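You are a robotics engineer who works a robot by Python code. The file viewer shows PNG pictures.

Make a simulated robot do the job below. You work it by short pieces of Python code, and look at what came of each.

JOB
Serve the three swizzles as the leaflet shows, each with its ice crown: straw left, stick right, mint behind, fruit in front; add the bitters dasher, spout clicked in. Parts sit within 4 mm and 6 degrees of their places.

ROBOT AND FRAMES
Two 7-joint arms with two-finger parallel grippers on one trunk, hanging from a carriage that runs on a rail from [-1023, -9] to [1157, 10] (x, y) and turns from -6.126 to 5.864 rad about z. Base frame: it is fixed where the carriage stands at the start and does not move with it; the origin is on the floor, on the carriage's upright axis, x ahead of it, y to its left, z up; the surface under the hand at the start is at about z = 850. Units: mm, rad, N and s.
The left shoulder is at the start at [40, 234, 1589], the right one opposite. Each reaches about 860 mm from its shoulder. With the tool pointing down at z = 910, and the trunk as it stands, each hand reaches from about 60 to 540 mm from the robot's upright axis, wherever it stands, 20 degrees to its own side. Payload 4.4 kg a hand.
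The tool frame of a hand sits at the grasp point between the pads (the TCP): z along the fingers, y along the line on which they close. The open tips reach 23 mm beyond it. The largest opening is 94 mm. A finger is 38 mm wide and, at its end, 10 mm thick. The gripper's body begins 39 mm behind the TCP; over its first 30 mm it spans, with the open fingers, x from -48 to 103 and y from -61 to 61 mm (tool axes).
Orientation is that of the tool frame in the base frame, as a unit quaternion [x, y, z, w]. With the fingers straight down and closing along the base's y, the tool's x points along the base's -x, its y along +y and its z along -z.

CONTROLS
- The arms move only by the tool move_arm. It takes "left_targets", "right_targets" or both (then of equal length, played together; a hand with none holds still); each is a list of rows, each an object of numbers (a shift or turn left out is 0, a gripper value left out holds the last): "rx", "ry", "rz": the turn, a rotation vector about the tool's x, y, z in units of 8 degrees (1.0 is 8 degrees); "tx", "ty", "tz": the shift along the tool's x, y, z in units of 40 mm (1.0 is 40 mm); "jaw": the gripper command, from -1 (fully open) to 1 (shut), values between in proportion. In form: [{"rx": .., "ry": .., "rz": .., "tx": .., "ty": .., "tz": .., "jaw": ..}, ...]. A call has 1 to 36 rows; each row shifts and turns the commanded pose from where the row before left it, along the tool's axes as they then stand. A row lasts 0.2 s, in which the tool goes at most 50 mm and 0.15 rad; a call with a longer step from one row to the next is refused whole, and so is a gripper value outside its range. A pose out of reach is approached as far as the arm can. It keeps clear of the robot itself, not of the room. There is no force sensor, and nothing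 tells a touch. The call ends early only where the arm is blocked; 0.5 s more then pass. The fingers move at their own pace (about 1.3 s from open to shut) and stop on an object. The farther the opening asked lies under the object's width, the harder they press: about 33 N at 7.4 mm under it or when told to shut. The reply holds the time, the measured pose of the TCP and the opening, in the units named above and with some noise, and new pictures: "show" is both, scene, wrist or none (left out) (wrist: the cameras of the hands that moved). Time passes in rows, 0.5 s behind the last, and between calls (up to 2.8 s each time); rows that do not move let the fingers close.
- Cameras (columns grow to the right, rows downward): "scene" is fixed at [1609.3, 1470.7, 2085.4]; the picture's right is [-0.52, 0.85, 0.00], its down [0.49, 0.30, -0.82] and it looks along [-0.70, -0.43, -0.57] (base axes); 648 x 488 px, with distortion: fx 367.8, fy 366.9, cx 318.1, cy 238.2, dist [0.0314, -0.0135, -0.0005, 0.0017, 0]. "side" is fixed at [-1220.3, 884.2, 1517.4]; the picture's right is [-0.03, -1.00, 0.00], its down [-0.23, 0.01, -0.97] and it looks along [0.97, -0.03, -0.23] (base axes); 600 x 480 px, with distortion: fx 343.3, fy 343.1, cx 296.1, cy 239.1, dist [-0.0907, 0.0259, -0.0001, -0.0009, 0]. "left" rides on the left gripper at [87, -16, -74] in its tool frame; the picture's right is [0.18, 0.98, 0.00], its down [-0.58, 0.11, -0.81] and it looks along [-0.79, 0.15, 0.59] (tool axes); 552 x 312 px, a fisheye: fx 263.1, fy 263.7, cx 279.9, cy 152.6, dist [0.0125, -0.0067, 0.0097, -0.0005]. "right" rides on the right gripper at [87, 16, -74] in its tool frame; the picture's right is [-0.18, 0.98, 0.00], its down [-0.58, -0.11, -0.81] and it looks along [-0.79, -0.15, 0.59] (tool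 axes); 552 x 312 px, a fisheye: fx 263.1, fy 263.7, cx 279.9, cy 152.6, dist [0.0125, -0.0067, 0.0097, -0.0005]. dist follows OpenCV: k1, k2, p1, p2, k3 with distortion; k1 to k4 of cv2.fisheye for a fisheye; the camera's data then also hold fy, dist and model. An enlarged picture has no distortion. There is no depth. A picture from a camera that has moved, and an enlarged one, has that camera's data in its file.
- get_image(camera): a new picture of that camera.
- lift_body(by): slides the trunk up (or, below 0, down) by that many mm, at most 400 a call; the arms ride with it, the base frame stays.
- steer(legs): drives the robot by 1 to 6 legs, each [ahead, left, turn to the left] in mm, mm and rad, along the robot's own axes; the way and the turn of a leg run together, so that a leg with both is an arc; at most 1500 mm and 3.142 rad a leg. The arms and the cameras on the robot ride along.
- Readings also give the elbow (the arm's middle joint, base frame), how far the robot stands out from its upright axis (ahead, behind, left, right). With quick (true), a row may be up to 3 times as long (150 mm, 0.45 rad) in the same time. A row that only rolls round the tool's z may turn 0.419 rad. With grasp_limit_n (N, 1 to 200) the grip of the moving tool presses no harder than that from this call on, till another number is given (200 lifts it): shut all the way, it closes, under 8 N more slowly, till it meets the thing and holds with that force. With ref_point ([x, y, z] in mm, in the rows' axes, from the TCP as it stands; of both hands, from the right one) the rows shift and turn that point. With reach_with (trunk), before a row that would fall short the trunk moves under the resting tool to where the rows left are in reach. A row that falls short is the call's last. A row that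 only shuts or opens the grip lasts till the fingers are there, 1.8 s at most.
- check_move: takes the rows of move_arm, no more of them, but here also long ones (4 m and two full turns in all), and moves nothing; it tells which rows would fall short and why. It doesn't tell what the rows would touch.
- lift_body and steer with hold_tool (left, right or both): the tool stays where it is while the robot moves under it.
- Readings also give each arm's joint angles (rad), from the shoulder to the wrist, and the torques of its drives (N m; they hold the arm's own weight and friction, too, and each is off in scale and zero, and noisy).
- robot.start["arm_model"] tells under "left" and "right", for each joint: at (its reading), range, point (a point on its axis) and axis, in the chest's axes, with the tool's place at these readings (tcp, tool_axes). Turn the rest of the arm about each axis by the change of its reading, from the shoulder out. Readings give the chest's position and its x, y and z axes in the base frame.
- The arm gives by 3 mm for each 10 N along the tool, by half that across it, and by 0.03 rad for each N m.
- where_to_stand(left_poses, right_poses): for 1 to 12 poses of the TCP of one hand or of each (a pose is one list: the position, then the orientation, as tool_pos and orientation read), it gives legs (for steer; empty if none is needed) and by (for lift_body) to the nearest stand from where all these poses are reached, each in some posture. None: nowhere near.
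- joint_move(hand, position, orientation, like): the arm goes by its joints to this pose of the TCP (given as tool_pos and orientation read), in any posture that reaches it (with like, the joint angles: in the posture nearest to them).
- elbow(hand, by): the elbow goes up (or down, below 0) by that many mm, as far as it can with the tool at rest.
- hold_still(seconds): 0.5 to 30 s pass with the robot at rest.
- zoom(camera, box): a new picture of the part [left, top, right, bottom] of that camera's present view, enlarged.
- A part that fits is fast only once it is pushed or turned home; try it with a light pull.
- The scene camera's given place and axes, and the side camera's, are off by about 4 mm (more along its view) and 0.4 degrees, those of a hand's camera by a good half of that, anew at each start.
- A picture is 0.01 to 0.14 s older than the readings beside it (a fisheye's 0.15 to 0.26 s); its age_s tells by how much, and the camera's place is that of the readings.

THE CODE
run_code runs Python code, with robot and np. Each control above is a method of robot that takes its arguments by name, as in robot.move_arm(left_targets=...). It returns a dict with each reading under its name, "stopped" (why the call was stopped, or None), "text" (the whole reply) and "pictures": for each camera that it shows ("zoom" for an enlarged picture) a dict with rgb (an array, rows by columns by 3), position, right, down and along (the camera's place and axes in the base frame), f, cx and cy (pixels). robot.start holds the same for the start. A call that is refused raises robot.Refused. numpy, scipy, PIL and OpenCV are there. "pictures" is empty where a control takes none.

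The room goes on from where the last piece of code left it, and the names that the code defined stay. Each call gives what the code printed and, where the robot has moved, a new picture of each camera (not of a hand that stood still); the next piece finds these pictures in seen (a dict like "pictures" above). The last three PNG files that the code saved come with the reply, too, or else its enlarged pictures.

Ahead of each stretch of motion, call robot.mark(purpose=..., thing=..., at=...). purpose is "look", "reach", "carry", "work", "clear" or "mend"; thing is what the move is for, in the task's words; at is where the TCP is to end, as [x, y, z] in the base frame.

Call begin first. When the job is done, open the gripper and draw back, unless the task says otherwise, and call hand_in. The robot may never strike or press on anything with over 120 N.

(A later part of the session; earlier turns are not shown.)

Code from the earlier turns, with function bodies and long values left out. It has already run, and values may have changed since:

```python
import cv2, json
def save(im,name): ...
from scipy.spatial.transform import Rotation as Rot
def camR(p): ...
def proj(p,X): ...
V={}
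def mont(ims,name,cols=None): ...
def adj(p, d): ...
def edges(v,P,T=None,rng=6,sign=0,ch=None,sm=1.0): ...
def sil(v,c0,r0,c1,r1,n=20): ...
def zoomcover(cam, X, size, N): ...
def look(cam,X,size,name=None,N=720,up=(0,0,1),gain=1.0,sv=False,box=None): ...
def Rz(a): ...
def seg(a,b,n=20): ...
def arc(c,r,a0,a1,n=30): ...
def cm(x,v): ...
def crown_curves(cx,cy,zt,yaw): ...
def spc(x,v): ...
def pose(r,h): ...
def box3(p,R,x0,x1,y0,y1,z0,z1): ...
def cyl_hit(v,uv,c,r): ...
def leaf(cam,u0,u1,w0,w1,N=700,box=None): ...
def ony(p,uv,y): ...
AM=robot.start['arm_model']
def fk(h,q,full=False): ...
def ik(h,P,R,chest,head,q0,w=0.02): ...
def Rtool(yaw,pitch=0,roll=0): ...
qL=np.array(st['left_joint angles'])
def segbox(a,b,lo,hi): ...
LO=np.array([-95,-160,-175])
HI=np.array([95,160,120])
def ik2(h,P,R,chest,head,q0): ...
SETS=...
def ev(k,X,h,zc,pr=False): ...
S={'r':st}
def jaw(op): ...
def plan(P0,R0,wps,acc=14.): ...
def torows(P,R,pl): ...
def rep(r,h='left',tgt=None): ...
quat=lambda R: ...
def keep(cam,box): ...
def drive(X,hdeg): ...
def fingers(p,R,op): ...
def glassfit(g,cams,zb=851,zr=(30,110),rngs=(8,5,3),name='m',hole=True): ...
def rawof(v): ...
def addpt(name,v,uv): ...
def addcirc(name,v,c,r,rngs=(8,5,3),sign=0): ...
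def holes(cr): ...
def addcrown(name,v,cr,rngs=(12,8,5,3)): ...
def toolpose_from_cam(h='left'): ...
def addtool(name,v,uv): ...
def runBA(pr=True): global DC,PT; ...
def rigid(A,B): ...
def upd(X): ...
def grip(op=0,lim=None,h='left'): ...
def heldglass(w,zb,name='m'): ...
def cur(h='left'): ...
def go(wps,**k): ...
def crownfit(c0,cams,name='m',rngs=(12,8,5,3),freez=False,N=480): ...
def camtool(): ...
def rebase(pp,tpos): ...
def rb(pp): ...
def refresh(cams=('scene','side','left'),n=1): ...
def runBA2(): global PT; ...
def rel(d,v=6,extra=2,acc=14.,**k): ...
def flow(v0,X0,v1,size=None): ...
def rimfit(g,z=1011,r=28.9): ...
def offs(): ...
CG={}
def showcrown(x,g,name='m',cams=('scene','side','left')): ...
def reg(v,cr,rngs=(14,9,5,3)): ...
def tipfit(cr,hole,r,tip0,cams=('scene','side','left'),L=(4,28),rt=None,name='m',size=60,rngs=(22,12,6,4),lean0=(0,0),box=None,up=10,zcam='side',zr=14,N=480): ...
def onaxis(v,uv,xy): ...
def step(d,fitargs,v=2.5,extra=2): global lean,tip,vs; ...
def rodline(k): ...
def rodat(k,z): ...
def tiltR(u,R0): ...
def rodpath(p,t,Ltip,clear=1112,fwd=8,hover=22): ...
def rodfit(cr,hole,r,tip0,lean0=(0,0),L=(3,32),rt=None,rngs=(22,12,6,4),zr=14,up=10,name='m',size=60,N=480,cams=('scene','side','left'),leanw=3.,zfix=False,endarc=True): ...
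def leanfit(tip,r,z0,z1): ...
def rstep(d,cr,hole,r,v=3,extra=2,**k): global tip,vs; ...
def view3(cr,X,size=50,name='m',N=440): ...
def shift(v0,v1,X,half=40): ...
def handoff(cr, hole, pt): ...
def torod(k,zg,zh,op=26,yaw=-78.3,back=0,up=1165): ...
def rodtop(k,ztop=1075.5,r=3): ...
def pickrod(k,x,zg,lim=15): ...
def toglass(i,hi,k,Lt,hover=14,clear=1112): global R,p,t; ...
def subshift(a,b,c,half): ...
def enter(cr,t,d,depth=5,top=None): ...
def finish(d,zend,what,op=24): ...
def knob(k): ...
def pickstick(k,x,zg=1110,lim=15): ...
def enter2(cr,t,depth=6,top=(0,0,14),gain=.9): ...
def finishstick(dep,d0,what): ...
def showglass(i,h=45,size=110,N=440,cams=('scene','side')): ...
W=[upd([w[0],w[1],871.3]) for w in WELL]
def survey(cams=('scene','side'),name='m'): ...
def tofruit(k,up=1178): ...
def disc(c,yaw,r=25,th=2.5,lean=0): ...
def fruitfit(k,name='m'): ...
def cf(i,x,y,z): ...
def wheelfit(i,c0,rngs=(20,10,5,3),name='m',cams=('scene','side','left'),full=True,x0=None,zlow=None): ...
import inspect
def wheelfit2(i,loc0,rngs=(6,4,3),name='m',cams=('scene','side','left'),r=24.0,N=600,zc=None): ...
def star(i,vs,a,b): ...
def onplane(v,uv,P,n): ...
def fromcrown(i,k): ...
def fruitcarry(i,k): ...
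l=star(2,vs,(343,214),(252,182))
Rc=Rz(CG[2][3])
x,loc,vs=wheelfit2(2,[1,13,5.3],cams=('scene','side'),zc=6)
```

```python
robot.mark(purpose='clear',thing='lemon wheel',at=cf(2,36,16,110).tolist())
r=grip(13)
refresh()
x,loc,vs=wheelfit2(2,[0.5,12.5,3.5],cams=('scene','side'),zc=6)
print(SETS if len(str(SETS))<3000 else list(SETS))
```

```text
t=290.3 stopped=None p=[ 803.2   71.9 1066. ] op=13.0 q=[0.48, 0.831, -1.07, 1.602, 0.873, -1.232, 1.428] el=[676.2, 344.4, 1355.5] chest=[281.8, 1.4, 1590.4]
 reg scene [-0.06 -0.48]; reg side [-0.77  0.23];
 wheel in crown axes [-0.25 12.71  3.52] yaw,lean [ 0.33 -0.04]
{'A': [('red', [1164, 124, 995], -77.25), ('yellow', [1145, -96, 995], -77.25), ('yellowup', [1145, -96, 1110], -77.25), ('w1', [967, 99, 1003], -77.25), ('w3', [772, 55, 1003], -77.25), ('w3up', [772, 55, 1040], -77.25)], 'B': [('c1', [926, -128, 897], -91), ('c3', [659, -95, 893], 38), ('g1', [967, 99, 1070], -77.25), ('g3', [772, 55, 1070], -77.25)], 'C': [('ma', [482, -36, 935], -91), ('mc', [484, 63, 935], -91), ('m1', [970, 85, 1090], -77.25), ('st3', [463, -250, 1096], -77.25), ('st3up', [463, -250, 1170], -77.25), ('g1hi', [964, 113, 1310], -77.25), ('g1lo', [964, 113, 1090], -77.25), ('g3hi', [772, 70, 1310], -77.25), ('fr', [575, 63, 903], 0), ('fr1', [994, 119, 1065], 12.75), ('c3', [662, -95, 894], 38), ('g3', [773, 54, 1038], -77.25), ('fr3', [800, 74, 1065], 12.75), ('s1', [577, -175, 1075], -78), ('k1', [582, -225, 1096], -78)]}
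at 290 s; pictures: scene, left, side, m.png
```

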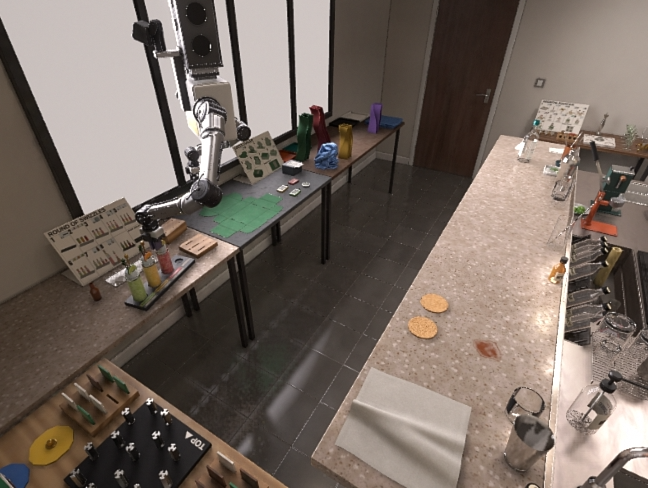

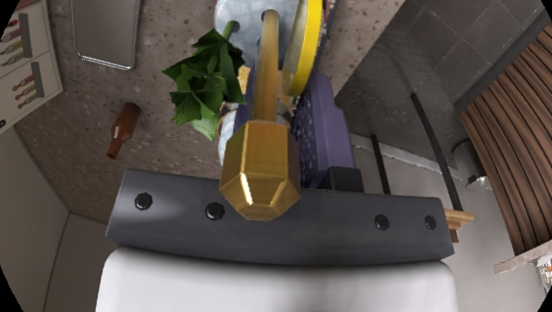

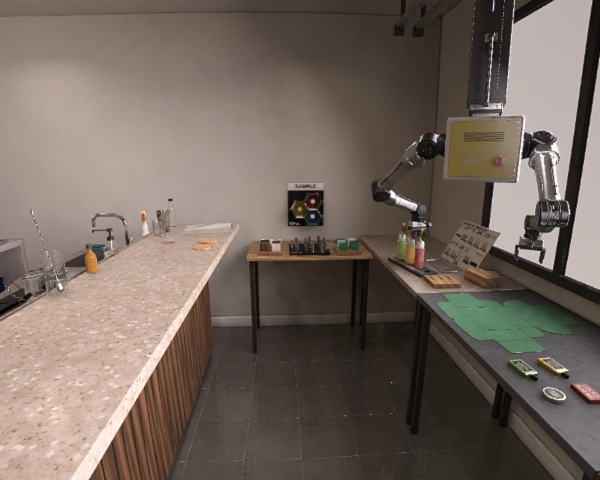

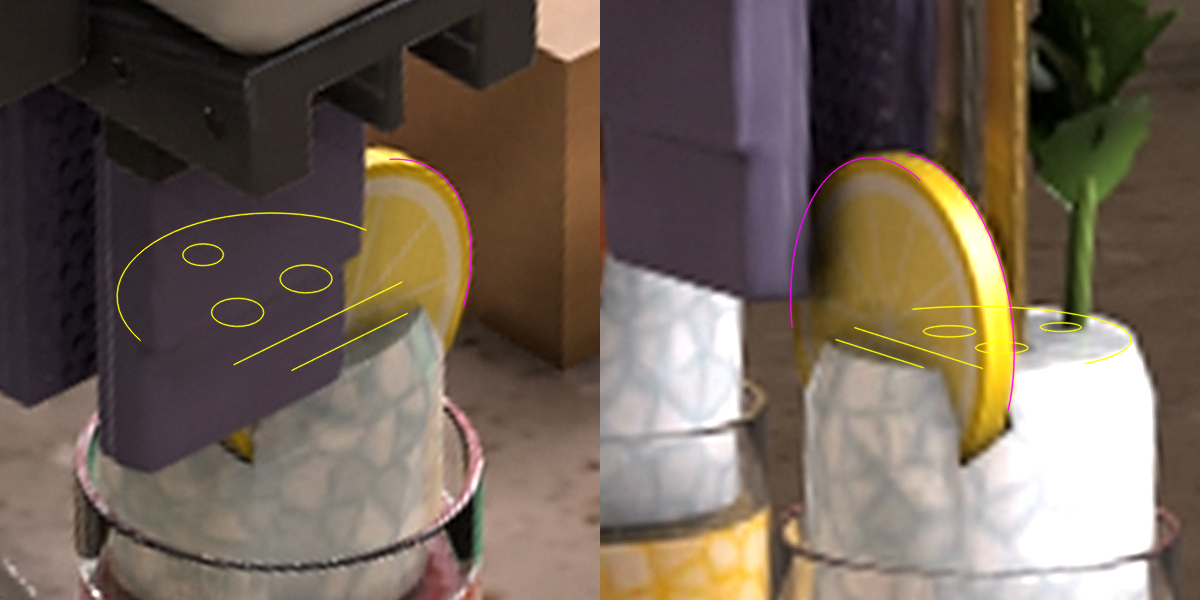

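```python
v=look('scene',[850,-298,985],520,N=1400,gain=1.1);save(v['rgb'][300:1100],'lf.png')
ims=[look(c,[1068.5,-88,900],140,N=600,gain=1.5)['rgb'] for c in ('scene','left','side')]
mont(ims,'b')
ims=[look(c,[759,-120,862],80,N=600,gain=1.3)['rgb'] for c in ('scene','side')]+[cv2.resize(V['spnear']['rgb'],(600,600))]
mont(ims,'m')
```

```text
at 290 s; pictures: lf.png, b.png, m.png
```

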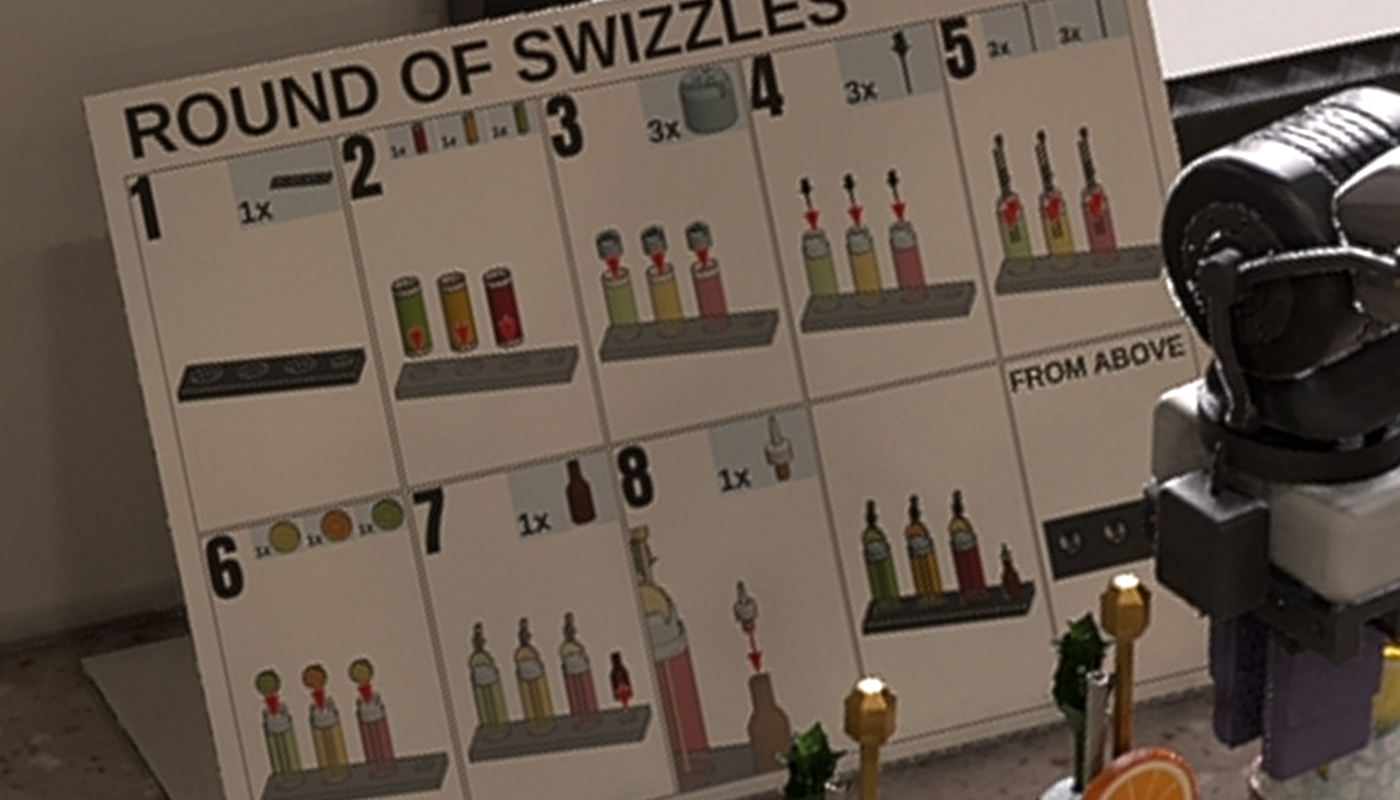

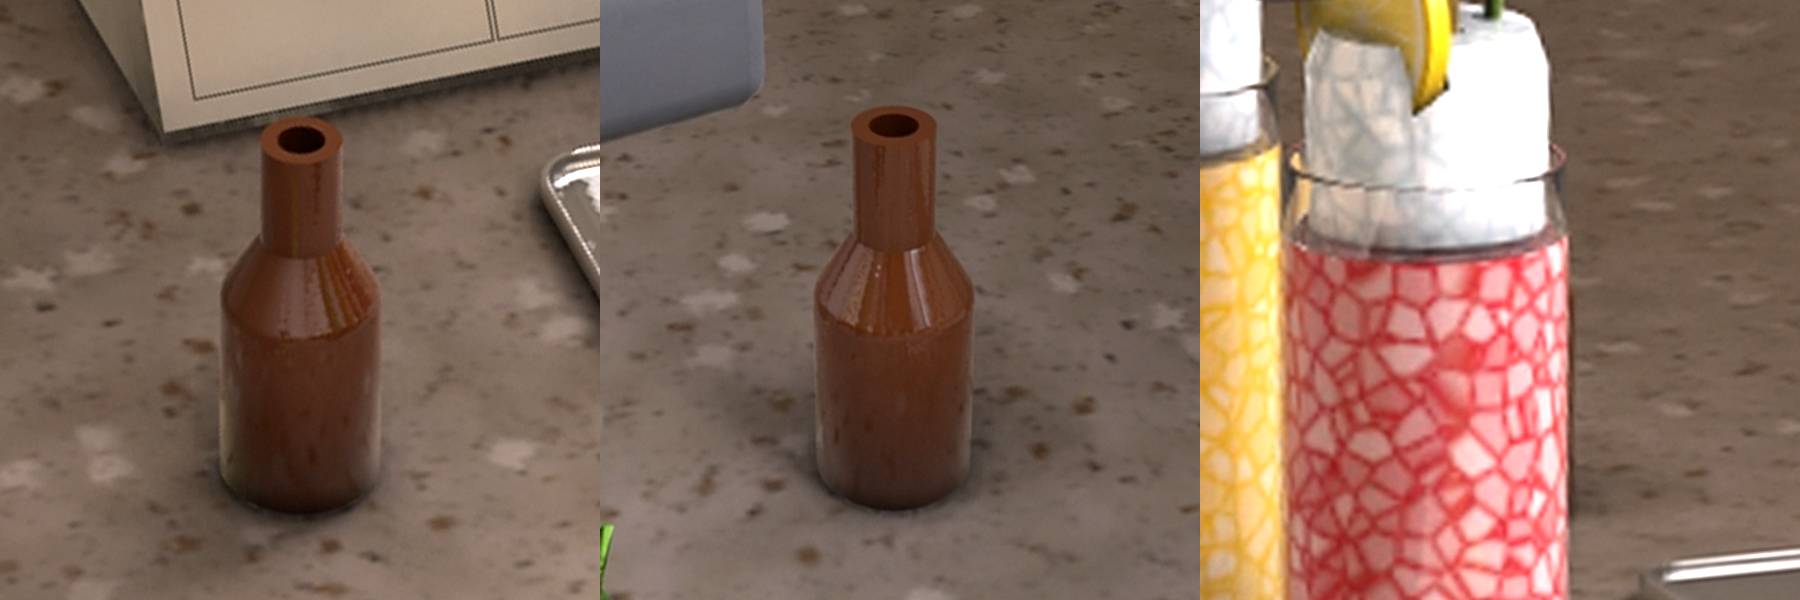

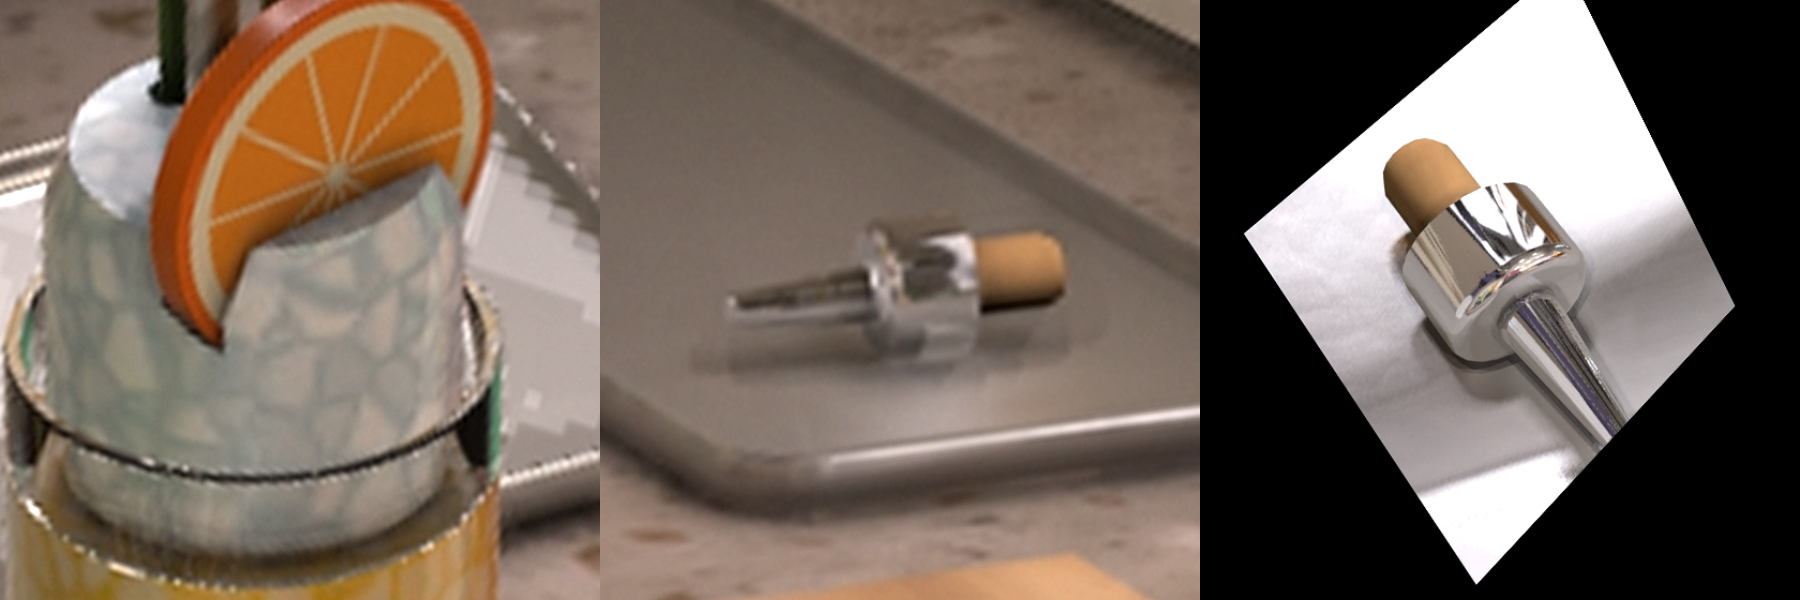

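```python
m=AM['left']
for k in m: print(k,np.array(m[k]).round(3).tolist())
print(LO,HI,qL)
r=S['r'];print({k:v for k,v in r.items() if k not in('text','pictures')})
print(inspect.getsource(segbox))
v=look('side',[600,100,1350],900,N=900,gain=1.3);v2=look('scene',[650,100,1300],900,N=900,gain=1.3)
def armpts(h,q,ch,hd):
    p,R,pts=fk(h,q,True);Rc=Rz(hd);return Rc@p+ch,Rc@R,(Rc@pts.T).T+ch
def state():
    r=S['r'];ax=r['chest axes'][0];return np.array(r['chest position'],float),np.degrees(np.arctan2(ax[1],ax[0]))
kq=[k for k in r if 'joint' in k];print(kq)
```

```text
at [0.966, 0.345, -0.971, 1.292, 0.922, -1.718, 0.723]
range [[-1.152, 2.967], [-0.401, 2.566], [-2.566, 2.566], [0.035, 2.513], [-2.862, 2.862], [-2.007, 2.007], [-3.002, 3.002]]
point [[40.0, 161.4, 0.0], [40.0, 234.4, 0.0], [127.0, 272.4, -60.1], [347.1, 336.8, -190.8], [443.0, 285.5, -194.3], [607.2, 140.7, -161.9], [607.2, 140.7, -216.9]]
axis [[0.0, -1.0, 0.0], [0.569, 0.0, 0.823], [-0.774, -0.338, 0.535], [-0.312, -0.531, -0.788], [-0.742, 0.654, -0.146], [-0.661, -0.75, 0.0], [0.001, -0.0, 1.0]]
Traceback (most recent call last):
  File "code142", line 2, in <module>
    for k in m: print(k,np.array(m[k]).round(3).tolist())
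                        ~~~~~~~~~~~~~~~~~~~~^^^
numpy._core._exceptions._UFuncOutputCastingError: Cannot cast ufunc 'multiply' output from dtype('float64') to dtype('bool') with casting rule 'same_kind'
at 290 s; pictures: none, as the robot has not moved
```

```python
print(m['tcp'],m['tool_axes'],[k for k in m])
print(LO,HI,qL)
r=S['r'];print({k:v for k,v in r.items() if k not in('text','pictures')})
def armpts(h,q,ch,hd):
    p,R,pts=fk(h,q,True);Rc=Rz(hd);return Rc@p+ch,Rc@R,(Rc@pts.T).T+ch
def state():
    r=S['r'];ax=r['chest axes'][0];return np.array(r['chest position'],float),np.degrees(np.arctan2(ax[1],ax[0]))
kq=[k for k in r if 'joint' in k];print(kq)
save(np.zeros((8,8,3),np.uint8),'m.png')
```

```text
[607.1, 140.8, -323.9] [[-1.0, -0.001, 0.0006], [-0.001, 1.0, 0.0001], [-0.0006, 0.0001, -1.0]] ['at', 'range', 'point', 'axis', 'slides', 'tcp', 'tool_axes']
[ -95 -160 -175] [ 95 160 120] [ 0.96  0.35 -0.97  1.29  0.92 -1.72  0.72]
{'stopped': None, 'clock': 290.3, 'left_tool_pos': [803.2, 71.9, 1066.0], 'left_orientation': [-0.106, 0.994, 0.001, -0.003], 'left_opening': 13.0, 'left_joint angles': [0.48, 0.831, -1.07, 1.602, 0.873, -1.232, 1.428], 'left_joint torques': [11.75, 8.22, 8.94, 4.36, -0.09, 0.08, 0.25], 'left_elbow': [676.2, 344.4, 1355.5], 'right_tool_pos': [237.5, -266.2, 1084.5], 'right_orientation': [0.252, 0.967, -0.008, 0.034], 'right_opening': 93.9, 'right_joint angles': [-0.902, 0.058, 0.035, 2.3, 0.063, -1.33, 0.014], 'right_joint torques': [-7.68, 0.88, 0.04, 7.25, 0.04, -0.03, 0.04], 'right_elbow': [-47.3, -108.6, 1331.3], "left joints allow a turn about the tool's z of": [4.712, -2.618], 'trunk travel left (down, up)': [-726.0, 44.0], 'robot x, y, heading': [279.5, 1.0, -0.51], 'stands out': [477.0, 301.0, 574.0, 316.0], 'chest position':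 [281.8, 1.4, 1590.4], 'chest axes': [[0.8731, -0.4876, 0.0], [0.4876, 0.8731, 0.0], [0.0, 0.0, 1.0]]}
['left_joint angles', 'left_joint torques', 'right_joint angles', 'right_joint torques', "left joints allow a turn about the tool's z of"]
at 290 s; pictures: m.png
```

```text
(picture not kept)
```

```python
def spheres(h,q,ch,hd):
    p,R,pts=armpts(h,q,ch,hd);o=[]
    for a,b,rr,n in [(pts[1],pts[3],58,5),(pts[3],pts[5],50,7),(pts[5],pts[6],48,2)]:
        for t in np.linspace(0,1,n): o.append(np.r_[a+(b-a)*t,rr])
    o.append(np.r_[pts[3],66])
    return np.array(o),p,R
ch,hd=state();ims=[]
for c,X_ in (('side',[600,100,1350]),('scene',[650,100,1300])):
    v=look(c,X_,800,N=900,gain=1.4);im=v['rgb'].copy()
    for h in ('left','right'):
        sp,p,R=spheres(h,np.array(r[h+'_joint angles']),ch,hd)
        for s in sp:
            u=proj(v,s[:3])[0];rad=np.linalg.norm(proj(v,s[:3]+v['right']*s[3])[0]-u)
            cv2.circle(im,tuple(u.astype(int)),int(rad),(0,255,0),1)
    ims.append(im)
mont(ims,'m')
```

```text
at 290 s; pictures: m.png
```

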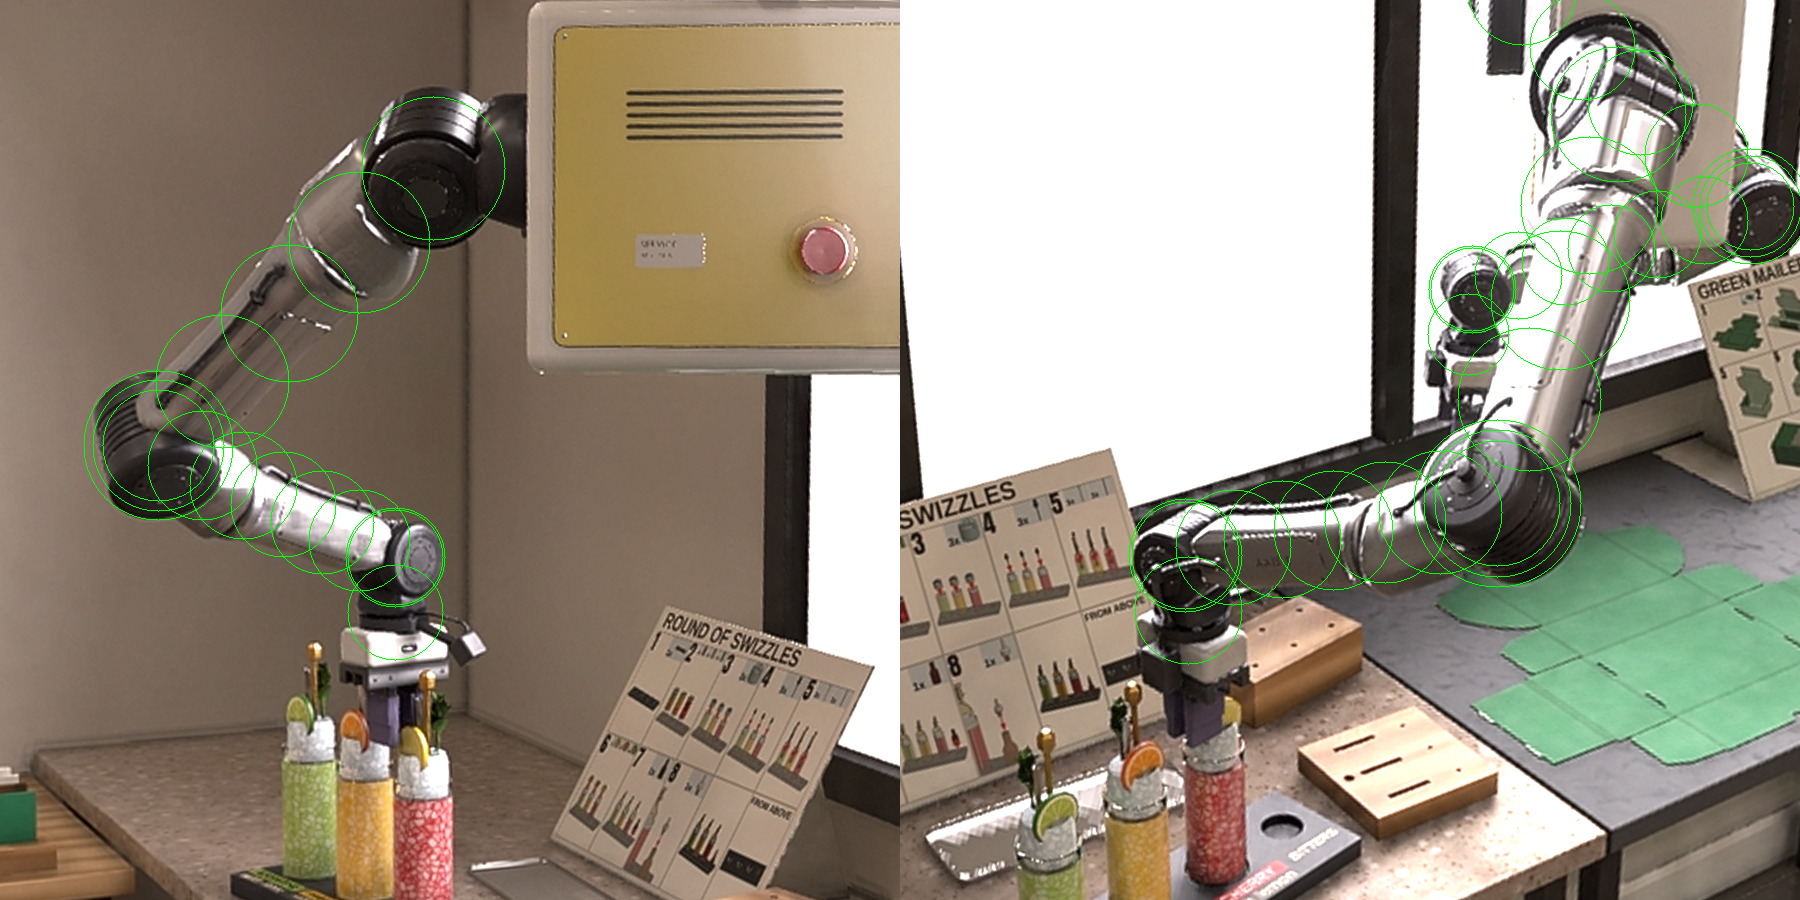

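```python
def jac(h,q):
    m=AM[h];R=np.eye(3);t=np.zeros(3);A=[];Pp=[]
    for i in range(7):
        a=np.array(m['axis'][i]);a=a/np.linalg.norm(a);p=np.array(m['point'][i])
        A.append(R@a);Pp.append(R@p+t)
        Ri=Rot.from_rotvec(a*(q[i]-m['at'][i])).as_matrix();t=t+R@(p-Ri@p);R=R@Ri
    P=R@np.array(m['tcp'])+t;RT=R@np.array(m['tool_axes']).T
    A=np.array(A);Pp=np.array(Pp)
    return np.vstack([np.cross(A,P-Pp).T/1000,A.T]),P,RT
def track(h,q,poses,ch,hd,Wt=None):
    Rc=Rz(hd);q=np.array(q,float);out=[];Wi=np.eye(7) if Wt is None else np.diag(1/np.array(Wt))
    lo,hi=np.array(AM[h]['range']).T
    for P,R,*_ in poses:
        Pc=Rc.T@(P-ch);Rt=Rc.T@R
        for it in range(12):
            J,p,RR=jac(h,q);e=np.r_[(Pc-p)/1000,Rot.from_matrix(Rt@RR.T).as_rotvec()]
            if np.linalg.norm(e)<2e-4:break
            dq=Wi@J.T@np.linalg.solve(J@Wi@J.T+1e-5*np.eye(6),e);dq*=min(1,.06/np.abs(dq).max())
            q=np.clip(q+dq,lo,hi)
        out.append(np.r_[q,np.linalg.norm(e[:3])*1000])
    return np.array(out)
LOG=[[0.782,0.665,-0.988,0.826,1.096,-1.203,0.805],[0.782,0.609,-0.984,0.707,1.096,-1.154,0.744],[0.78,0.714,-0.965,0.916,1.093,-1.255,0.834],[0.188,0.661,-1.29,1.658,0.403,-1.096,1.635],[0.192,0.599,-1.312,1.491,0.403,-0.991,1.609],[0.621,0.829,-1.031,1.353,1.026,-1.239,1.169],[0.6,0.785,-1.038,1.281,1.005,-1.194,1.148],[0.623,0.855,-1.009,1.398,1.035,-1.276,1.175],[0.253,0.56,-1.318,1.592,0.428,-1.143,1.646],[0.239,0.492,-1.316,1.421,0.417,-1.042,1.604],[0.499,0.88,-1.059,1.682,0.904,-1.278,1.449]]
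for a,b in zip(LOG[:-1],LOG[1:]):
    pa,Ra,_=armpts('left',np.array(a),ch,hd);pb,Rb,pts=armpts('left',np.array(b),ch,hd)
    o=track('left',a,plan(pa,Ra,[dict(p=pb,R=Rb)]),ch,hd)[-1]
    J,_,_=jac('left',np.array(b));n=np.linalg.svd(J)[2][-1];n*=np.sign(n[2])
    print((o[:7]-b).round(2),(armpts('left',o[:7],ch,hd)[2][3]-pts[3]).round(),'grad',(n@(np.array(b)-AM['left']['at'])).round(2),n.round(2))
save(np.zeros((8,8,3),np.uint8),'m.png')
```

```text
[ 0.  0. -0.  0.  0.  0.  0.] [0. 0. 0.] grad -0.22 [-0.22 -0.12  0.75  0.   -0.56 -0.22 -0.12]
[ 0.    0.   -0.01  0.    0.01  0.    0.  ] [1. 0. 1.] grad -0.22 [-0.28 -0.15  0.75  0.   -0.5  -0.26 -0.14]
[-0.04 -0.01  0.06  0.   -0.01 -0.01 -0.04] [-10.   3.  -4.] grad -0.34 [-0.48 -0.11  0.71  0.   -0.14 -0.17 -0.46]
[-0.01 -0.    0.01  0.   -0.   -0.   -0.01] [-2.  1. -1.] grad -0.39 [-0.45 -0.1   0.72  0.   -0.16 -0.17 -0.48]
[ 0.03  0.01 -0.05 -0.    0.02  0.02  0.01] [4. 0. 6.] grad -0.26 [-0.41 -0.16  0.74  0.   -0.34 -0.31 -0.2 ]
[ 0.    0.   -0.01  0.    0.    0.    0.  ] [1. 0. 1.] grad -0.26 [-0.39 -0.16  0.75  0.   -0.36 -0.31 -0.21]
[ 0.    0.   -0.01  0.    0.    0.    0.  ] [1. 0. 1.] grad -0.24 [-0.41 -0.17  0.74  0.   -0.33 -0.32 -0.2 ]
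[-0.02 -0.01  0.03  0.   -0.01 -0.01 -0.02] [-6.  2. -2.] grad -0.37 [-0.46 -0.1   0.7   0.   -0.2  -0.19 -0.46]
[ 0.01  0.   -0.01 -0.    0.    0.    0.01] [ 2. -1.  1.] grad -0.37 [-0.43 -0.1   0.71  0.   -0.22 -0.18 -0.47]
[ 0.01  0.   -0.02  0.    0.01  0.01  0.01] [ 2. -0.  2.] grad -0.25 [-0.48 -0.17  0.73  0.   -0.23 -0.31 -0.26]
at 290 s; pictures: m.png
```

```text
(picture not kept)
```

```python
def boxd(P,lo,hi): return np.linalg.norm(np.maximum(0,np.maximum(np.array(lo)-P,P-np.array(hi))),axis=1)
LA=np.array([0,-223,856.]);Lu=np.array([0,-151,260.]);Ll=np.linalg.norm(Lu);Lu/=Ll;Ln=np.cross([1,0,0],Lu)
def obst(P):
    d={}
    dd=[]
    for i in range(3):
        rho=np.linalg.norm(P[:,:2]-np.array(W[i][:2]),axis=1)
        dd.append(np.hypot(np.maximum(0,rho-31),np.maximum(0,P[:,2]-1097)))
        dd.append(np.hypot(np.maximum(0,rho-16),np.maximum(0,P[:,2]-1122)))
    d['drink']=np.min(dd,0)
    Q=np.c_[P[:,0],(P-LA)@Lu,(P-LA)@Ln];d['leaf']=boxd(Q,[630,0,-5],[1065,Ll+5,5])
    d['win']=P[:,1]+420
    d['low']=np.min([P[:,2]-851,boxd(P,[430,-75,851],[612,92,878]),boxd(P,[425,-285,851],[612,-150,912]),boxd(P,[640,-15,851],[1030,160,872])],0)
    return d
HP=[]
for x in (-26.5,26.5):
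    for y in (-50,0,50):
        for z in (-39,-60,-90): HP.append([x,y,z,0])
for y in (-14,14):
    for z in (-47,-83): HP.append([-48,y,z,0])
HP+= [[87,-16,-74,26],[55,-10,-90,15]]
HP=np.array(HP,float)
def clear(h,q,ch,hd):
    sp,p,R=spheres(h,q,ch,hd);A=np.vstack([sp,np.c_[HP[:,:3]*[1,1 if h=='left' else -1,1]@R.T+p,HP[:,3]]])
    d=obst(A[:,:3]);n=len(sp)
    o={k:(v-A[:,3]).min() for k,v in d.items() if k!='drink'}
    o['armdrink']=(d['drink']-A[:,3])[:n-3].min();o['handdrink']=(d['drink']-A[:,3])[n-3:].min()
    _,_,pts=fk(h,q,True);o['self']=min(segbox(pts[3],pts[5],LO,HI),segbox(pts[5],fk(h,q)[0],LO,HI))-50
    lo,hi=np.array(AM[h]['range']).T;o['lim']=np.minimum(q-lo,hi-q).min()*100
    return o
def sim(q,ch,hd,wps,h='left',step=1):
    p,R,_=armpts(h,np.array(q),ch,hd);pl=plan(p,R,wps);T=track(h,q,pl,ch,hd)
    C=[clear(h,t[:7],ch,hd) for t in T[::-1][::step]]
    o={k:int(min(c[k] for c in C)) for k in C[0]};o['err']=int(T[:,7].max());o['n']=len(pl)
    return T[-1,:7],o
def Rdir(head,a):
    """tool pointing along heading, a deg below horizontal, camera on top / ahead"""
    z=Rz(head)@[np.cos(np.radians(a)),0,-np.sin(np.radians(a))];x=Rz(head)@[np.sin(np.radians(a)),0,np.cos(np.radians(a))]
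    return np.c_[x,np.cross(z,x),z]
print(Rdir(82,90).round(2),Rtool(-98).round(2),Rtool(0,30).round(2))
q0=np.array(r['left_joint angles']);qr=np.array(r['right_joint angles'])
q1,o=sim(q0,ch,hd,[dict(p=cf(2,36,16,135))]);print(q1,o)
B=np.array([1068.5,-88,941]);WB=np.array([685.8,34.7,951.3])
for tilt in (0,25):
  for X,hd1,zc in [(480,-29,1590),(560,-29,1590),(640,-29,1590),(480,-29,1500),(420,-29,1450),(480,-50,1550),(540,-50,1590),(500,-65,1590),(560,-65,1590),(520,-90,1590)]:
    c1=np.array([X,X*.0087,zc]);Rb=Rtool(10,-tilt)
    if Rb[0,2]<-.01: Rb=Rtool(10,tilt)
    qa,oa=sim(q1,c1,hd1,[dict(p=B+[0,0,200],R=Rb),dict(p=B)],step=2)
    qb,ob=sim(qa,c1,hd1,[dict(p=B+[0,0,45]),dict(p=[700,-75,986]),dict(p=WB+[0,0,35]),dict(p=WB)],step=2)
    print(tilt,X,hd1,zc,'\n  ',oa,'\n  ',ob)
save(np.zeros((8,8,3),np.uint8),'m.png')
```

```text
[[ 0.14  0.99  0.  ]
 [ 0.99 -0.14  0.  ]
 [ 0.    0.   -1.  ]] [[ 0.14  0.99  0.  ]
 [ 0.99 -0.14  0.  ]
 [ 0.    0.   -1.  ]] [[-0.87  0.   -0.5 ]
 [ 0.    1.    0.  ]
 [ 0.5   0.   -0.87]]
[ 0.56  0.97 -1.    1.87  0.99 -1.42  1.5 ] {'leaf': 331, 'win': 431, 'low': 240, 'armdrink': 65, 'handdrink': 0, 'self': 285, 'lim': 58, 'err': 0, 'n': 6}
0 480 -29 1590 
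   {'leaf': 133, 'win': 275, 'low': 118, 'armdrink': 82, 'handdrink': 82, 'self': 190, 'lim': 11, 'err': 10, 'n': 13} 
   {'leaf': 42, 'win': -69, 'low': 304, 'armdrink': 296, 'handdrink': 288, 'self': 185, 'lim': 0, 'err': 1336, 'n': 18}
0 560 -29 1590 
   {'leaf': 127, 'win': 275, 'low': 111, 'armdrink': 47, 'handdrink': 101, 'self': 197, 'lim': 49, 'err': 0, 'n': 13} 
   {'leaf': 143, 'win': 275, 'low': 118, 'armdrink': 8, 'handdrink': 11, 'self': 171, 'lim': 59, 'err': 0, 'n': 18}
0 640 -29 1590 
   {'leaf': 127, 'win': 275, 'low': 111, 'armdrink': 42, 'handdrink': 100, 'self': 200, 'lim': 44, 'err': 0, 'n': 13} 
   {'leaf': 143, 'win': 275, 'low': 118, 'armdrink': 1, 'handdrink': 11, 'self': 168, 'lim': 55, 'err': 0, 'n': 18}
0 480 -29 1500 
   {'leaf': 127, 'win': 275, 'low': 111, 'armdrink': 21, 'handdrink': 2, 'self': 226, 'lim': 39, 'err': 0, 'n': 13} 
   {'leaf': 143, 'win': 275, 'low': 118, 'armdrink': -8, 'handdrink': 11, 'self': 135, 'lim': 38, 'err': 0, 'n': 18}
0 420 -29 1450 
   {'leaf': 127, 'win': 275, 'low': 111, 'armdrink': 21, 'handdrink': -4, 'self': 239, 'lim': 34, 'err': 0, 'n': 14} 
   {'leaf': 143, 'win': 275, 'low': 118, 'armdrink': -17, 'handdrink': 11, 'self': 125, 'lim': 27, 'err': 0, 'n': 18}
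0 480 -50 1550 
   {'leaf': 127, 'win': 257, 'low': 111, 'armdrink': 46, 'handdrink': 106, 'self': 276, 'lim': 59, 'err': 0, 'n': 11} 
   {'leaf': 143, 'win': 275, 'low': 118, 'armdrink': 0, 'handdrink': 11, 'self': 165, 'lim': 46, 'err': 0, 'n': 18}
0 540 -50 1590 
   {'leaf': 127, 'win': 258, 'low': 111, 'armdrink': 60, 'handdrink': 124, 'self': 262, 'lim': 59, 'err': 0, 'n': 11} 
   {'leaf': 143, 'win': 275, 'low': 118, 'armdrink': -1, 'handdrink': 11, 'self': 180, 'lim': 60, 'err': 0, 'n': 18}
0 500 -65 1590 
   {'leaf': 119, 'win': 130, 'low': 111, 'armdrink': 89, 'handdrink': 125, 'self': 289, 'lim': 60, 'err': 0, 'n': 13} 
   {'leaf': 143, 'win': 275, 'low': 118, 'armdrink': -6, 'handdrink': 11, 'self': 193, 'lim': 40, 'err': 0, 'n': 18}
0 560 -65 1590 
   {'leaf': 120, 'win': 131, 'low': 111, 'armdrink': 97, 'handdrink': 125, 'self': 287, 'lim': 51, 'err': 0, 'n': 13} 
   {'leaf': 143, 'win': 275, 'low': 118, 'armdrink': -11, 'handdrink': 11, 'self': 182, 'lim': 34, 'err': 0, 'n': 18}
0 520 -90 1590 
   {'leaf': 79, 'win': -22, 'low': 111, 'armdrink': 130, 'handdrink': 125, 'self': 280, 'lim': 14, 'err': 0, 'n': 18} 
   {'leaf': 143, 'win': 275, 'low': 118, 'armdrink': -12, 'handdrink': 11, 'self': 185, 'lim': 0, 'err': 0, 'n': 18}
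25 480 -29 1590 
   {'leaf': 113, 'win': 270, 'low': 94, 'armdrink': 57, 'handdrink': 77, 'self': 188, 'lim': 54, 'err': 0, 'n': 13} 
   {'leaf': 129, 'win': 270, 'low': 77, 'armdrink': 14, 'handdrink': 36, 'self': 174, 'lim': 42, 'err': 0, 'n': 18}
25 560 -29 1590 
   {'leaf': 113, 'win': 270, 'low': 94, 'armdrink': 35, 'handdrink': 94, 'self': 194, 'lim': 44, 'err': 0, 'n': 13} 
   {'leaf': 129, 'win': 270, 'low': 77, 'armdrink': 8, 'handdrink': 36, 'self': 168, 'lim': 34, 'err': 0, 'n': 18}
25 640 -29 1590 
   {'leaf': 113, 'win': 270, 'low': 94, 'armdrink': 23, 'handdrink': 89, 'self': 193, 'lim': 33, 'err': 0, 'n': 13} 
   {'leaf': 129, 'win': 270, 'low': 77, 'armdrink': 4, 'handdrink': 36, 'self': 163, 'lim': 28, 'err': 0, 'n': 18}
25 480 -29 1500 
   {'leaf': 113, 'win': 270, 'low': 94, 'armdrink': 12, 'handdrink': 1, 'self': 225, 'lim': 39, 'err': 0, 'n': 13} 
   {'leaf': 130, 'win': 270, 'low': 77, 'armdrink': -20, 'handdrink': 36, 'self': 136, 'lim': 16, 'err': 0, 'n': 18}
25 420 -29 1450 
   {'leaf': 113, 'win': 270, 'low': 94, 'armdrink': -2, 'handdrink': -2, 'self': 239, 'lim': 38, 'err': 0, 'n': 14} 
   {'leaf': 129, 'win': 270, 'low': 77, 'armdrink': -27, 'handdrink': 36, 'self': 109, 'lim': 10, 'err': 0, 'n': 18}
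25 480 -50 1550 
   {'leaf': 113, 'win': 256, 'low': 94, 'armdrink': 32, 'handdrink': 99, 'self': 271, 'lim': 52, 'err': 0, 'n': 13} 
   {'leaf': 129, 'win': 270, 'low': 77, 'armdrink': 3, 'handdrink': 36, 'self': 166, 'lim': 24, 'err': 0, 'n': 18}
25 540 -50 1590 
   {'leaf': 113, 'win': 260, 'low': 94, 'armdrink': 42, 'handdrink': 111, 'self': 253, 'lim': 49, 'err': 0, 'n': 12} 
   {'leaf': 129, 'win': 270, 'low': 77, 'armdrink': 12, 'handdrink': 36, 'self': 179, 'lim': 30, 'err': 0, 'n': 18}
25 500 -65 1590 
   {'leaf': 113, 'win': 145, 'low': 94, 'armdrink': 69, 'handdrink': 120, 'self': 285, 'lim': 52, 'err': 0, 'n': 14} 
   {'leaf': 129, 'win': 270, 'low': 77, 'armdrink': 18, 'handdrink': 36, 'self': 188, 'lim': 23, 'err': 0, 'n': 18}
25 560 -65 1590 
   {'leaf': 113, 'win': 145, 'low': 94, 'armdrink': 71, 'handdrink': 120, 'self': 251, 'lim': 42, 'err': 0, 'n': 14} 
   {'leaf': 129, 'win': 270, 'low': 77, 'armdrink': 6, 'handdrink': 36, 'self': 181, 'lim': 18, 'err': 0, 'n': 18}
25 520 -90 1590 
   {'leaf': 76, 'win': -21, 'low': 94, 'armdrink': 116, 'handdrink': 120, 'self': 254, 'lim': 0, 'err': 0, 'n': 18} 
   {'leaf': 130, 'win': 270, 'low': 77, 'armdrink': 10, 'handdrink': 36, 'self': 177, 'lim': 0, 'err': 0, 'n': 18}
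at 290 s; pictures: m.png
```

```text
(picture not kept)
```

```python
import time
SP=np.array([759.,-126,877.5]);MO=np.array([685.8,34.7,956.])
def full(X,hd1,zc,tilt,byaw,heads=(-70,-30,0,25),a=8,pr=True):
    c1=np.array([X,X*.0087,zc]);Rb=Rdir(byaw+180,90+tilt)
    qa,oa=sim(q1,c1,hd1,[dict(p=B+[-40,0,200],R=Rb),dict(p=B)],step=2)
    qb,ob=sim(qa,c1,hd1,[dict(p=B+[0,0,110]),dict(p=[720,-85,1050]),dict(p=WB+[0,0,45])],step=2)
    qb,ob2=sim(qb,c1,hd1,[dict(p=WB)])
    Rs=Rdir(82,90+a)
    qc,oc=sim(qb,c1,hd1,[dict(p=WB+[-20,0,60]),dict(p=[700,-120,1000],R=Rs),dict(p=SP+[0,0,60]),dict(p=SP)],step=2)
    f=lambda o:(o['armdrink'],o['handdrink'],o['leaf'],o['low'],o['self'],o['lim'],o['err'])
    s=f'{X} {hd1} {zc} t{tilt} y{byaw} pick{f(oa)} carry{f(ob)} well{f(ob2)} spout{f(oc)}'
    for h_ in heads:
        Rm=Rdir(h_,a);P=MO+[0,0,20]-Rm[:,2]*14
        qd,od=sim(qc,c1,hd1,[dict(p=SP+[0,0,90]),dict(p=[660,-60,1020]),dict(p=P+[0,0,45],R=Rm),dict(p=P)],step=2)
        s+=f'\n      {h_}:{f(od)} n{od["n"]}'
    print(s)
t=time.time()
print('armdrink,handdrink,leaf,low,self,lim,err')
for X,hd1,zc,tilt,by in [(400,-29,1590,45,0),(430,-29,1590,40,0),(430,-40,1590,35,-10),(400,-50,1590,35,-10),(460,-29,1620,45,0),(480,-29,1590,25,0),(300,-29,1590,30,0)]:
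    full(X,hd1,zc,tilt,by)
print(time.time()-t)
save(np.zeros((8,8,3),np.uint8),'m.png')
```

```text
armdrink,handdrink,leaf,low,self,lim,err
400 -29 1590 t45 y0 pick(54, 77, 124, 75, 179, 14, 23) carry(39, 55, 140, 83, 177, 34, 0) well(104, 56, 227, 38, 202, 45, 0) spout(13, 27, 79, 41, 185, 39, 0)
      -70:(27, 24, 97, 64, 172, 0, 0) n32
      -30:(17, 22, 84, 52, 170, 0, 7) n29
      0:(27, 24, 97, 45, 160, 0, 50) n26
      25:(17, 22, 84, 51, 148, 0, 35) n25
430 -29 1590 t40 y0 pick(41, 75, 118, 69, 176, 17, 5) carry(39, 50, 136, 93, 170, 32, 0) well(91, 50, 229, 48, 196, 44, 0) spout(10, 27, 79, 41, 179, 37, 0)
      -70:(26, 24, 97, 64, 164, 0, 1) n32
      -30:(15, 22, 84, 52, 162, 0, 17) n29
      0:(26, 24, 97, 44, 152, 0, 62) n26
      25:(15, 22, 84, 50, 142, 0, 42) n25
430 -40 1590 t35 y-10 pick(29, 92, 126, 74, 224, 59, 0) carry(46, 41, 145, 103, 170, 39, 0) well(78, 43, 238, 58, 202, 52, 0) spout(12, 27, 79, 41, 182, 48, 0)
      -70:(28, 24, 97, 64, 166, 0, 1) n32
      -30:(17, 22, 84, 52, 165, 0, 47) n29
      0:(28, 24, 97, 45, 150, 0, 68) n26
      25:(17, 22, 84, 52, 146, 0, 35) n25
400 -50 1590 t35 y-10 pick(36, 92, 126, 74, 252, 59, 0) carry(53, 41, 144, 103, 178, 39, 0) well(71, 43, 238, 58, 212, 52, 0) spout(23, 27, 79, 41, 192, 47, 0)
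      -70:(36, 24, 97, 64, 174, 0, 0) n32
      -30:(26, 22, 84, 44, 172, 0, 56) n29
      0:(36, 24, 97, 45, 159, 0, 60) n26
      25:(26, 22, 84, 52, 159, 0, 20) n25
460 -29 1620 t45 y0 pick(48, 85, 120, 69, 164, 12, 15) carry(127, 162, -26, -19, 68, 0, 883) well(435, 454, 595, 172, 66, 0, 596) spout(187, 180, 98, -24, 62, 0, 655)
      -70:(204, 211, 126, -10, 61, 0, 452) n44
      -30:(205, 210, 127, -10, 61, 0, 275) n46
      0:(129, 103, 33, -25, 61, 0, 258) n47
      25:(204, 211, 125, -11, 61, 0, 495) n46
480 -29 1590 t25 y0 pick(48, 74, 123, 94, 193, 55, 0) carry(52, 33, 141, 122, 159, 34, 0) well(60, 33, 234, 77, 186, 50, 0) spout(8, 27, 79, 41, 169, 43, 0)
      -70:(26, 24, 97, 64, 153, 0, 1) n32
      -30:(13, 22, 84, 52, 153, 0, 35) n29
      0:(26, 24, 97, 45, 139, 0, 77) n26
      25:(13, 22, 84, 49, 132, 0, 52) n25
300 -29 1590 t30 y0 pick(81, 71, 175, 149, 208, 8, 91) carry(96, 90, 119, 167, 213, 0, 1154) well(517, 668, 693, 660, 188, 0, 1453) spout(517, 772, 693, 660, 174, 0, 1357)
      -70:(517, 820, 693, 660, 173, 0, 1227) n48
      -30:(517, 820, 693, 660, 173, 0, 1231) n53
      0:(517, 820, 693, 660, 173, 0, 1232) n56
      25:(517, 820, 693, 660, 173, 0, 1227) n60
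3.743307590484619
at 290 s; pictures: m.png
```

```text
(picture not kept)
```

```python
def Rroll(head,a,roll): return Rdir(head,a)@Rot.from_euler('z',roll,degrees=True).as_matrix()
def turnwps(p0,p1,h1,a,sg,n=4,bulge=0):
    # from pick (heading -98, 90-a below, camera under = roll 180*sg) to place (heading h1, a below, roll 0)
    o=[]
    for t in np.linspace(0,1,n+1)[1:]:
        o.append(dict(p=p0+(p1-p0)*t,R=Rroll(-98+(h1+98)*t,(90-a)+(2*a-90)*t,180*sg*(1-t))))
    return o
def spoutsim(X,hd1,zc,a,h_,sg,qs,pr=False):
    c1=np.array([X,X*.0087,zc]);Rs=Rdir(82,90+a)
    qc,oc=sim(qs,c1,hd1,[dict(p=WB+[-20,0,60]),dict(p=[700,-120,1000],R=Rs),dict(p=SP+[0,0,60]),dict(p=SP)],step=2)
    Rm=Rdir(h_,a);P=MO+[0,0,20]-Rm[:,2]*14
    wp=[dict(p=SP+[-20,0,70])]+turnwps(SP+[-70,0,130],P+[-20,0,70],h_,a,sg)+[dict(p=P+[0,0,30]),dict(p=P)]
    qd,od=sim(qc,c1,hd1,wp,step=2)
    return qc,oc,qd,od
f=lambda o:(o['armdrink'],o['handdrink'],o['leaf'],o['low'],o['self'],o['lim'],o['err'])
print(np.abs(Rroll(-98,82,180)-Rdir(82,98)).max())
for X,hd1,zc in [(400,-50,1590),(430,-40,1590),(280,-29,1590),(300,-50,1590)]:
    c1=np.array([X,X*.0087,zc])
    qs,_=sim(q1,c1,hd1,[dict(p=WB+[0,0,150],R=Rdir(170,125)),dict(p=WB)])
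    for h_ in (-90,-70,-40,-10,20):
        for sg in (1,-1):
            qc,oc,qd,od=spoutsim(X,hd1,zc,8,h_,sg,qs)
            if od['err']<5: print(X,hd1,h_,sg,f(oc),f(od),qd,od['n'])
    print('qc',qc)
save(np.zeros((8,8,3),np.uint8),'m.png')
```

```text
2.220446049250313e-16
400 -50 -90 1 (27, 27, 79, 41, 192, 45, 0) (22, 11, 96, 64, 210, 0, 0) [-0.39  0.69 -0.89  1.27  0.44  0.94  3.  ] 34
400 -50 -90 -1 (27, 27, 79, 41, 192, 45, 0) (25, -26, 84, 52, 208, 32, 0) [ 0.33  0.69 -2.22  1.27 -1.74 -1.44 -0.54] 33
400 -50 -70 1 (27, 27, 79, 41, 192, 45, 0) (25, 27, 96, 64, 183, 0, 0) [-0.61  0.42 -0.46  1.31  0.34  0.86  3.  ] 36
400 -50 -70 -1 (27, 27, 79, 41, 192, 45, 0) (33, -26, 96, 64, 204, 29, 0) [ 0.29  0.61 -2.24  1.31 -1.41 -1.66 -0.62] 32
400 -50 -40 1 (27, 27, 79, 41, 192, 45, 0) (28, 28, 84, 52, 103, 0, 0) [-0.7  -0.06  0.02  1.32  0.17  0.82  3.  ] 39
400 -50 -40 -1 (27, 27, 79, 41, 192, 45, 0) (38, -12, 96, 60, 197, 0, 2) [ 0.19  0.51 -2.07  1.32 -1.06 -1.91 -0.63] 30
qc [ 0.63  0.48 -1.9   1.18  0.66 -0.56  0.51]
430 -40 -90 1 (16, 27, 79, 41, 182, 46, 0) (21, 11, 96, 64, 196, 0, 0) [-0.23  0.7  -1.09  1.3   0.42  0.86  3.  ] 34
430 -40 -90 -1 (16, 27, 79, 41, 182, 46, 0) (20, -26, 84, 52, 195, 19, 0) [ 0.45  0.61 -2.35  1.3  -1.74 -1.36 -0.56] 33
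430 -40 -70 1 (16, 27, 79, 41, 182, 46, 0) (22, 27, 96, 64, 194, 0, 0) [-0.52  0.45 -0.6   1.33  0.29  0.79  3.  ] 36
430 -40 -70 -1 (16, 27, 79, 41, 182, 46, 0) (29, -26, 96, 64, 191, 15, 0) [ 0.41  0.53 -2.38  1.33 -1.4  -1.61 -0.66] 32
430 -40 -40 1 (16, 27, 79, 41, 182, 46, 0) (20, 28, 84, 52, 108, 0, 0) [-0.67 -0.03 -0.09  1.32  0.09  0.79  3.  ] 39
430 -40 -40 -1 (16, 27, 79, 41, 182, 46, 0) (29, -12, 96, 60, 185, 0, 1) [ 0.31  0.41 -2.27  1.32 -1.01 -1.91 -0.67] 30
qc [ 0.65  0.32 -1.94  1.11  0.72 -0.61  0.38]
280 -29 -90 1 (40, 25, 83, 44, 162, 15, 5) (22, 11, 99, 64, 203, 10, 0) [-0.02  0.55 -0.69  1.01  2.75 -0.97  0.61] 34
280 -29 -90 -1 (40, 25, 83, 44, 162, 15, 5) (27, -26, 88, 54, 181, 46, 0) [-0.07  0.47 -0.48  1.01 -0.63  1.02 -2.42] 33
280 -29 -70 1 (40, 25, 83, 44, 162, 15, 5) (36, 27, 99, 64, 202, 4, 0) [ 0.25  0.7  -1.51  1.15  0.95  0.92  2.95] 36
280 -29 -70 -1 (40, 25, 83, 44, 162, 15, 5) (42, -26, 99, 64, 182, 57, 0) [-0.26  0.17  0.05  1.15 -0.98  0.93 -2.31] 32
280 -29 -40 1 (40, 25, 83, 44, 162, 15, 5) (39, 26, 88, 54, 181, 20, 0) [-0.28  0.36 -0.52  1.26  0.67  0.64  2.8 ] 39
280 -29 -40 -1 (40, 25, 83, 44, 162, 15, 5) (42, -12, 99, 60, 202, 59, 0) [ 0.35  0.61 -1.82  1.26 -1.36 -1.3  -0.62] 30
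280 -29 -10 1 (40, 25, 83, 44, 162, 15, 5) (41, 29, 99, 59, 104, 6, 0) [-0.33 -0.26  0.21  1.23  0.12  0.6   2.88] 42
280 -29 -10 -1 (40, 25, 83, 44, 162, 15, 5) (42, 13, 99, 59, 203, 14, 0) [ 0.45  0.42 -1.99  1.23 -0.77 -1.74 -0.65] 28
qc [ 0.67 -0.04 -1.66  0.19  1.55 -0.6  -0.98]
300 -50 -90 1 (30, 27, 79, 41, 221, 61, 0) (22, 11, 96, 64, 255, 0, 0) [-0.05  0.84 -1.32  1.15  0.76  1.1   3.  ] 34
300 -50 -90 -1 (30, 27, 79, 41, 221, 61, 0) (27, -26, 84, 52, 249, 67, 0) [ 0.11  0.85 -1.62  1.15 -2.17 -1.2  -0.2 ] 33
300 -50 -70 1 (30, 27, 79, 41, 221, 61, 0) (34, 27, 96, 64, 251, 0, 0) [-0.43  0.64 -0.65  1.24  0.62  0.91  3.  ] 36
300 -50 -70 -1 (30, 27, 79, 41, 221, 61, 0) (40, -26, 96, 64, 250, 64, 0) [ 0.16  0.8  -1.79  1.24 -1.69 -1.37 -0.43] 32
300 -50 -40 1 (30, 27, 79, 41, 221, 61, 0) (33, 28, 84, 52, 127, 0, 0) [-0.59  0.11 -0.    1.32  0.34  0.71  3.  ] 39
300 -50 -40 -1 (30, 27, 79, 41, 221, 61, 0) (40, -12, 96, 60, 240, 24, 0) [ 0.21  0.67 -1.9   1.32 -1.14 -1.7  -0.56] 30
qc [ 0.69  0.51 -1.89  0.96  1.11 -0.43  0.02]
at 290 s; pictures: m.png
```

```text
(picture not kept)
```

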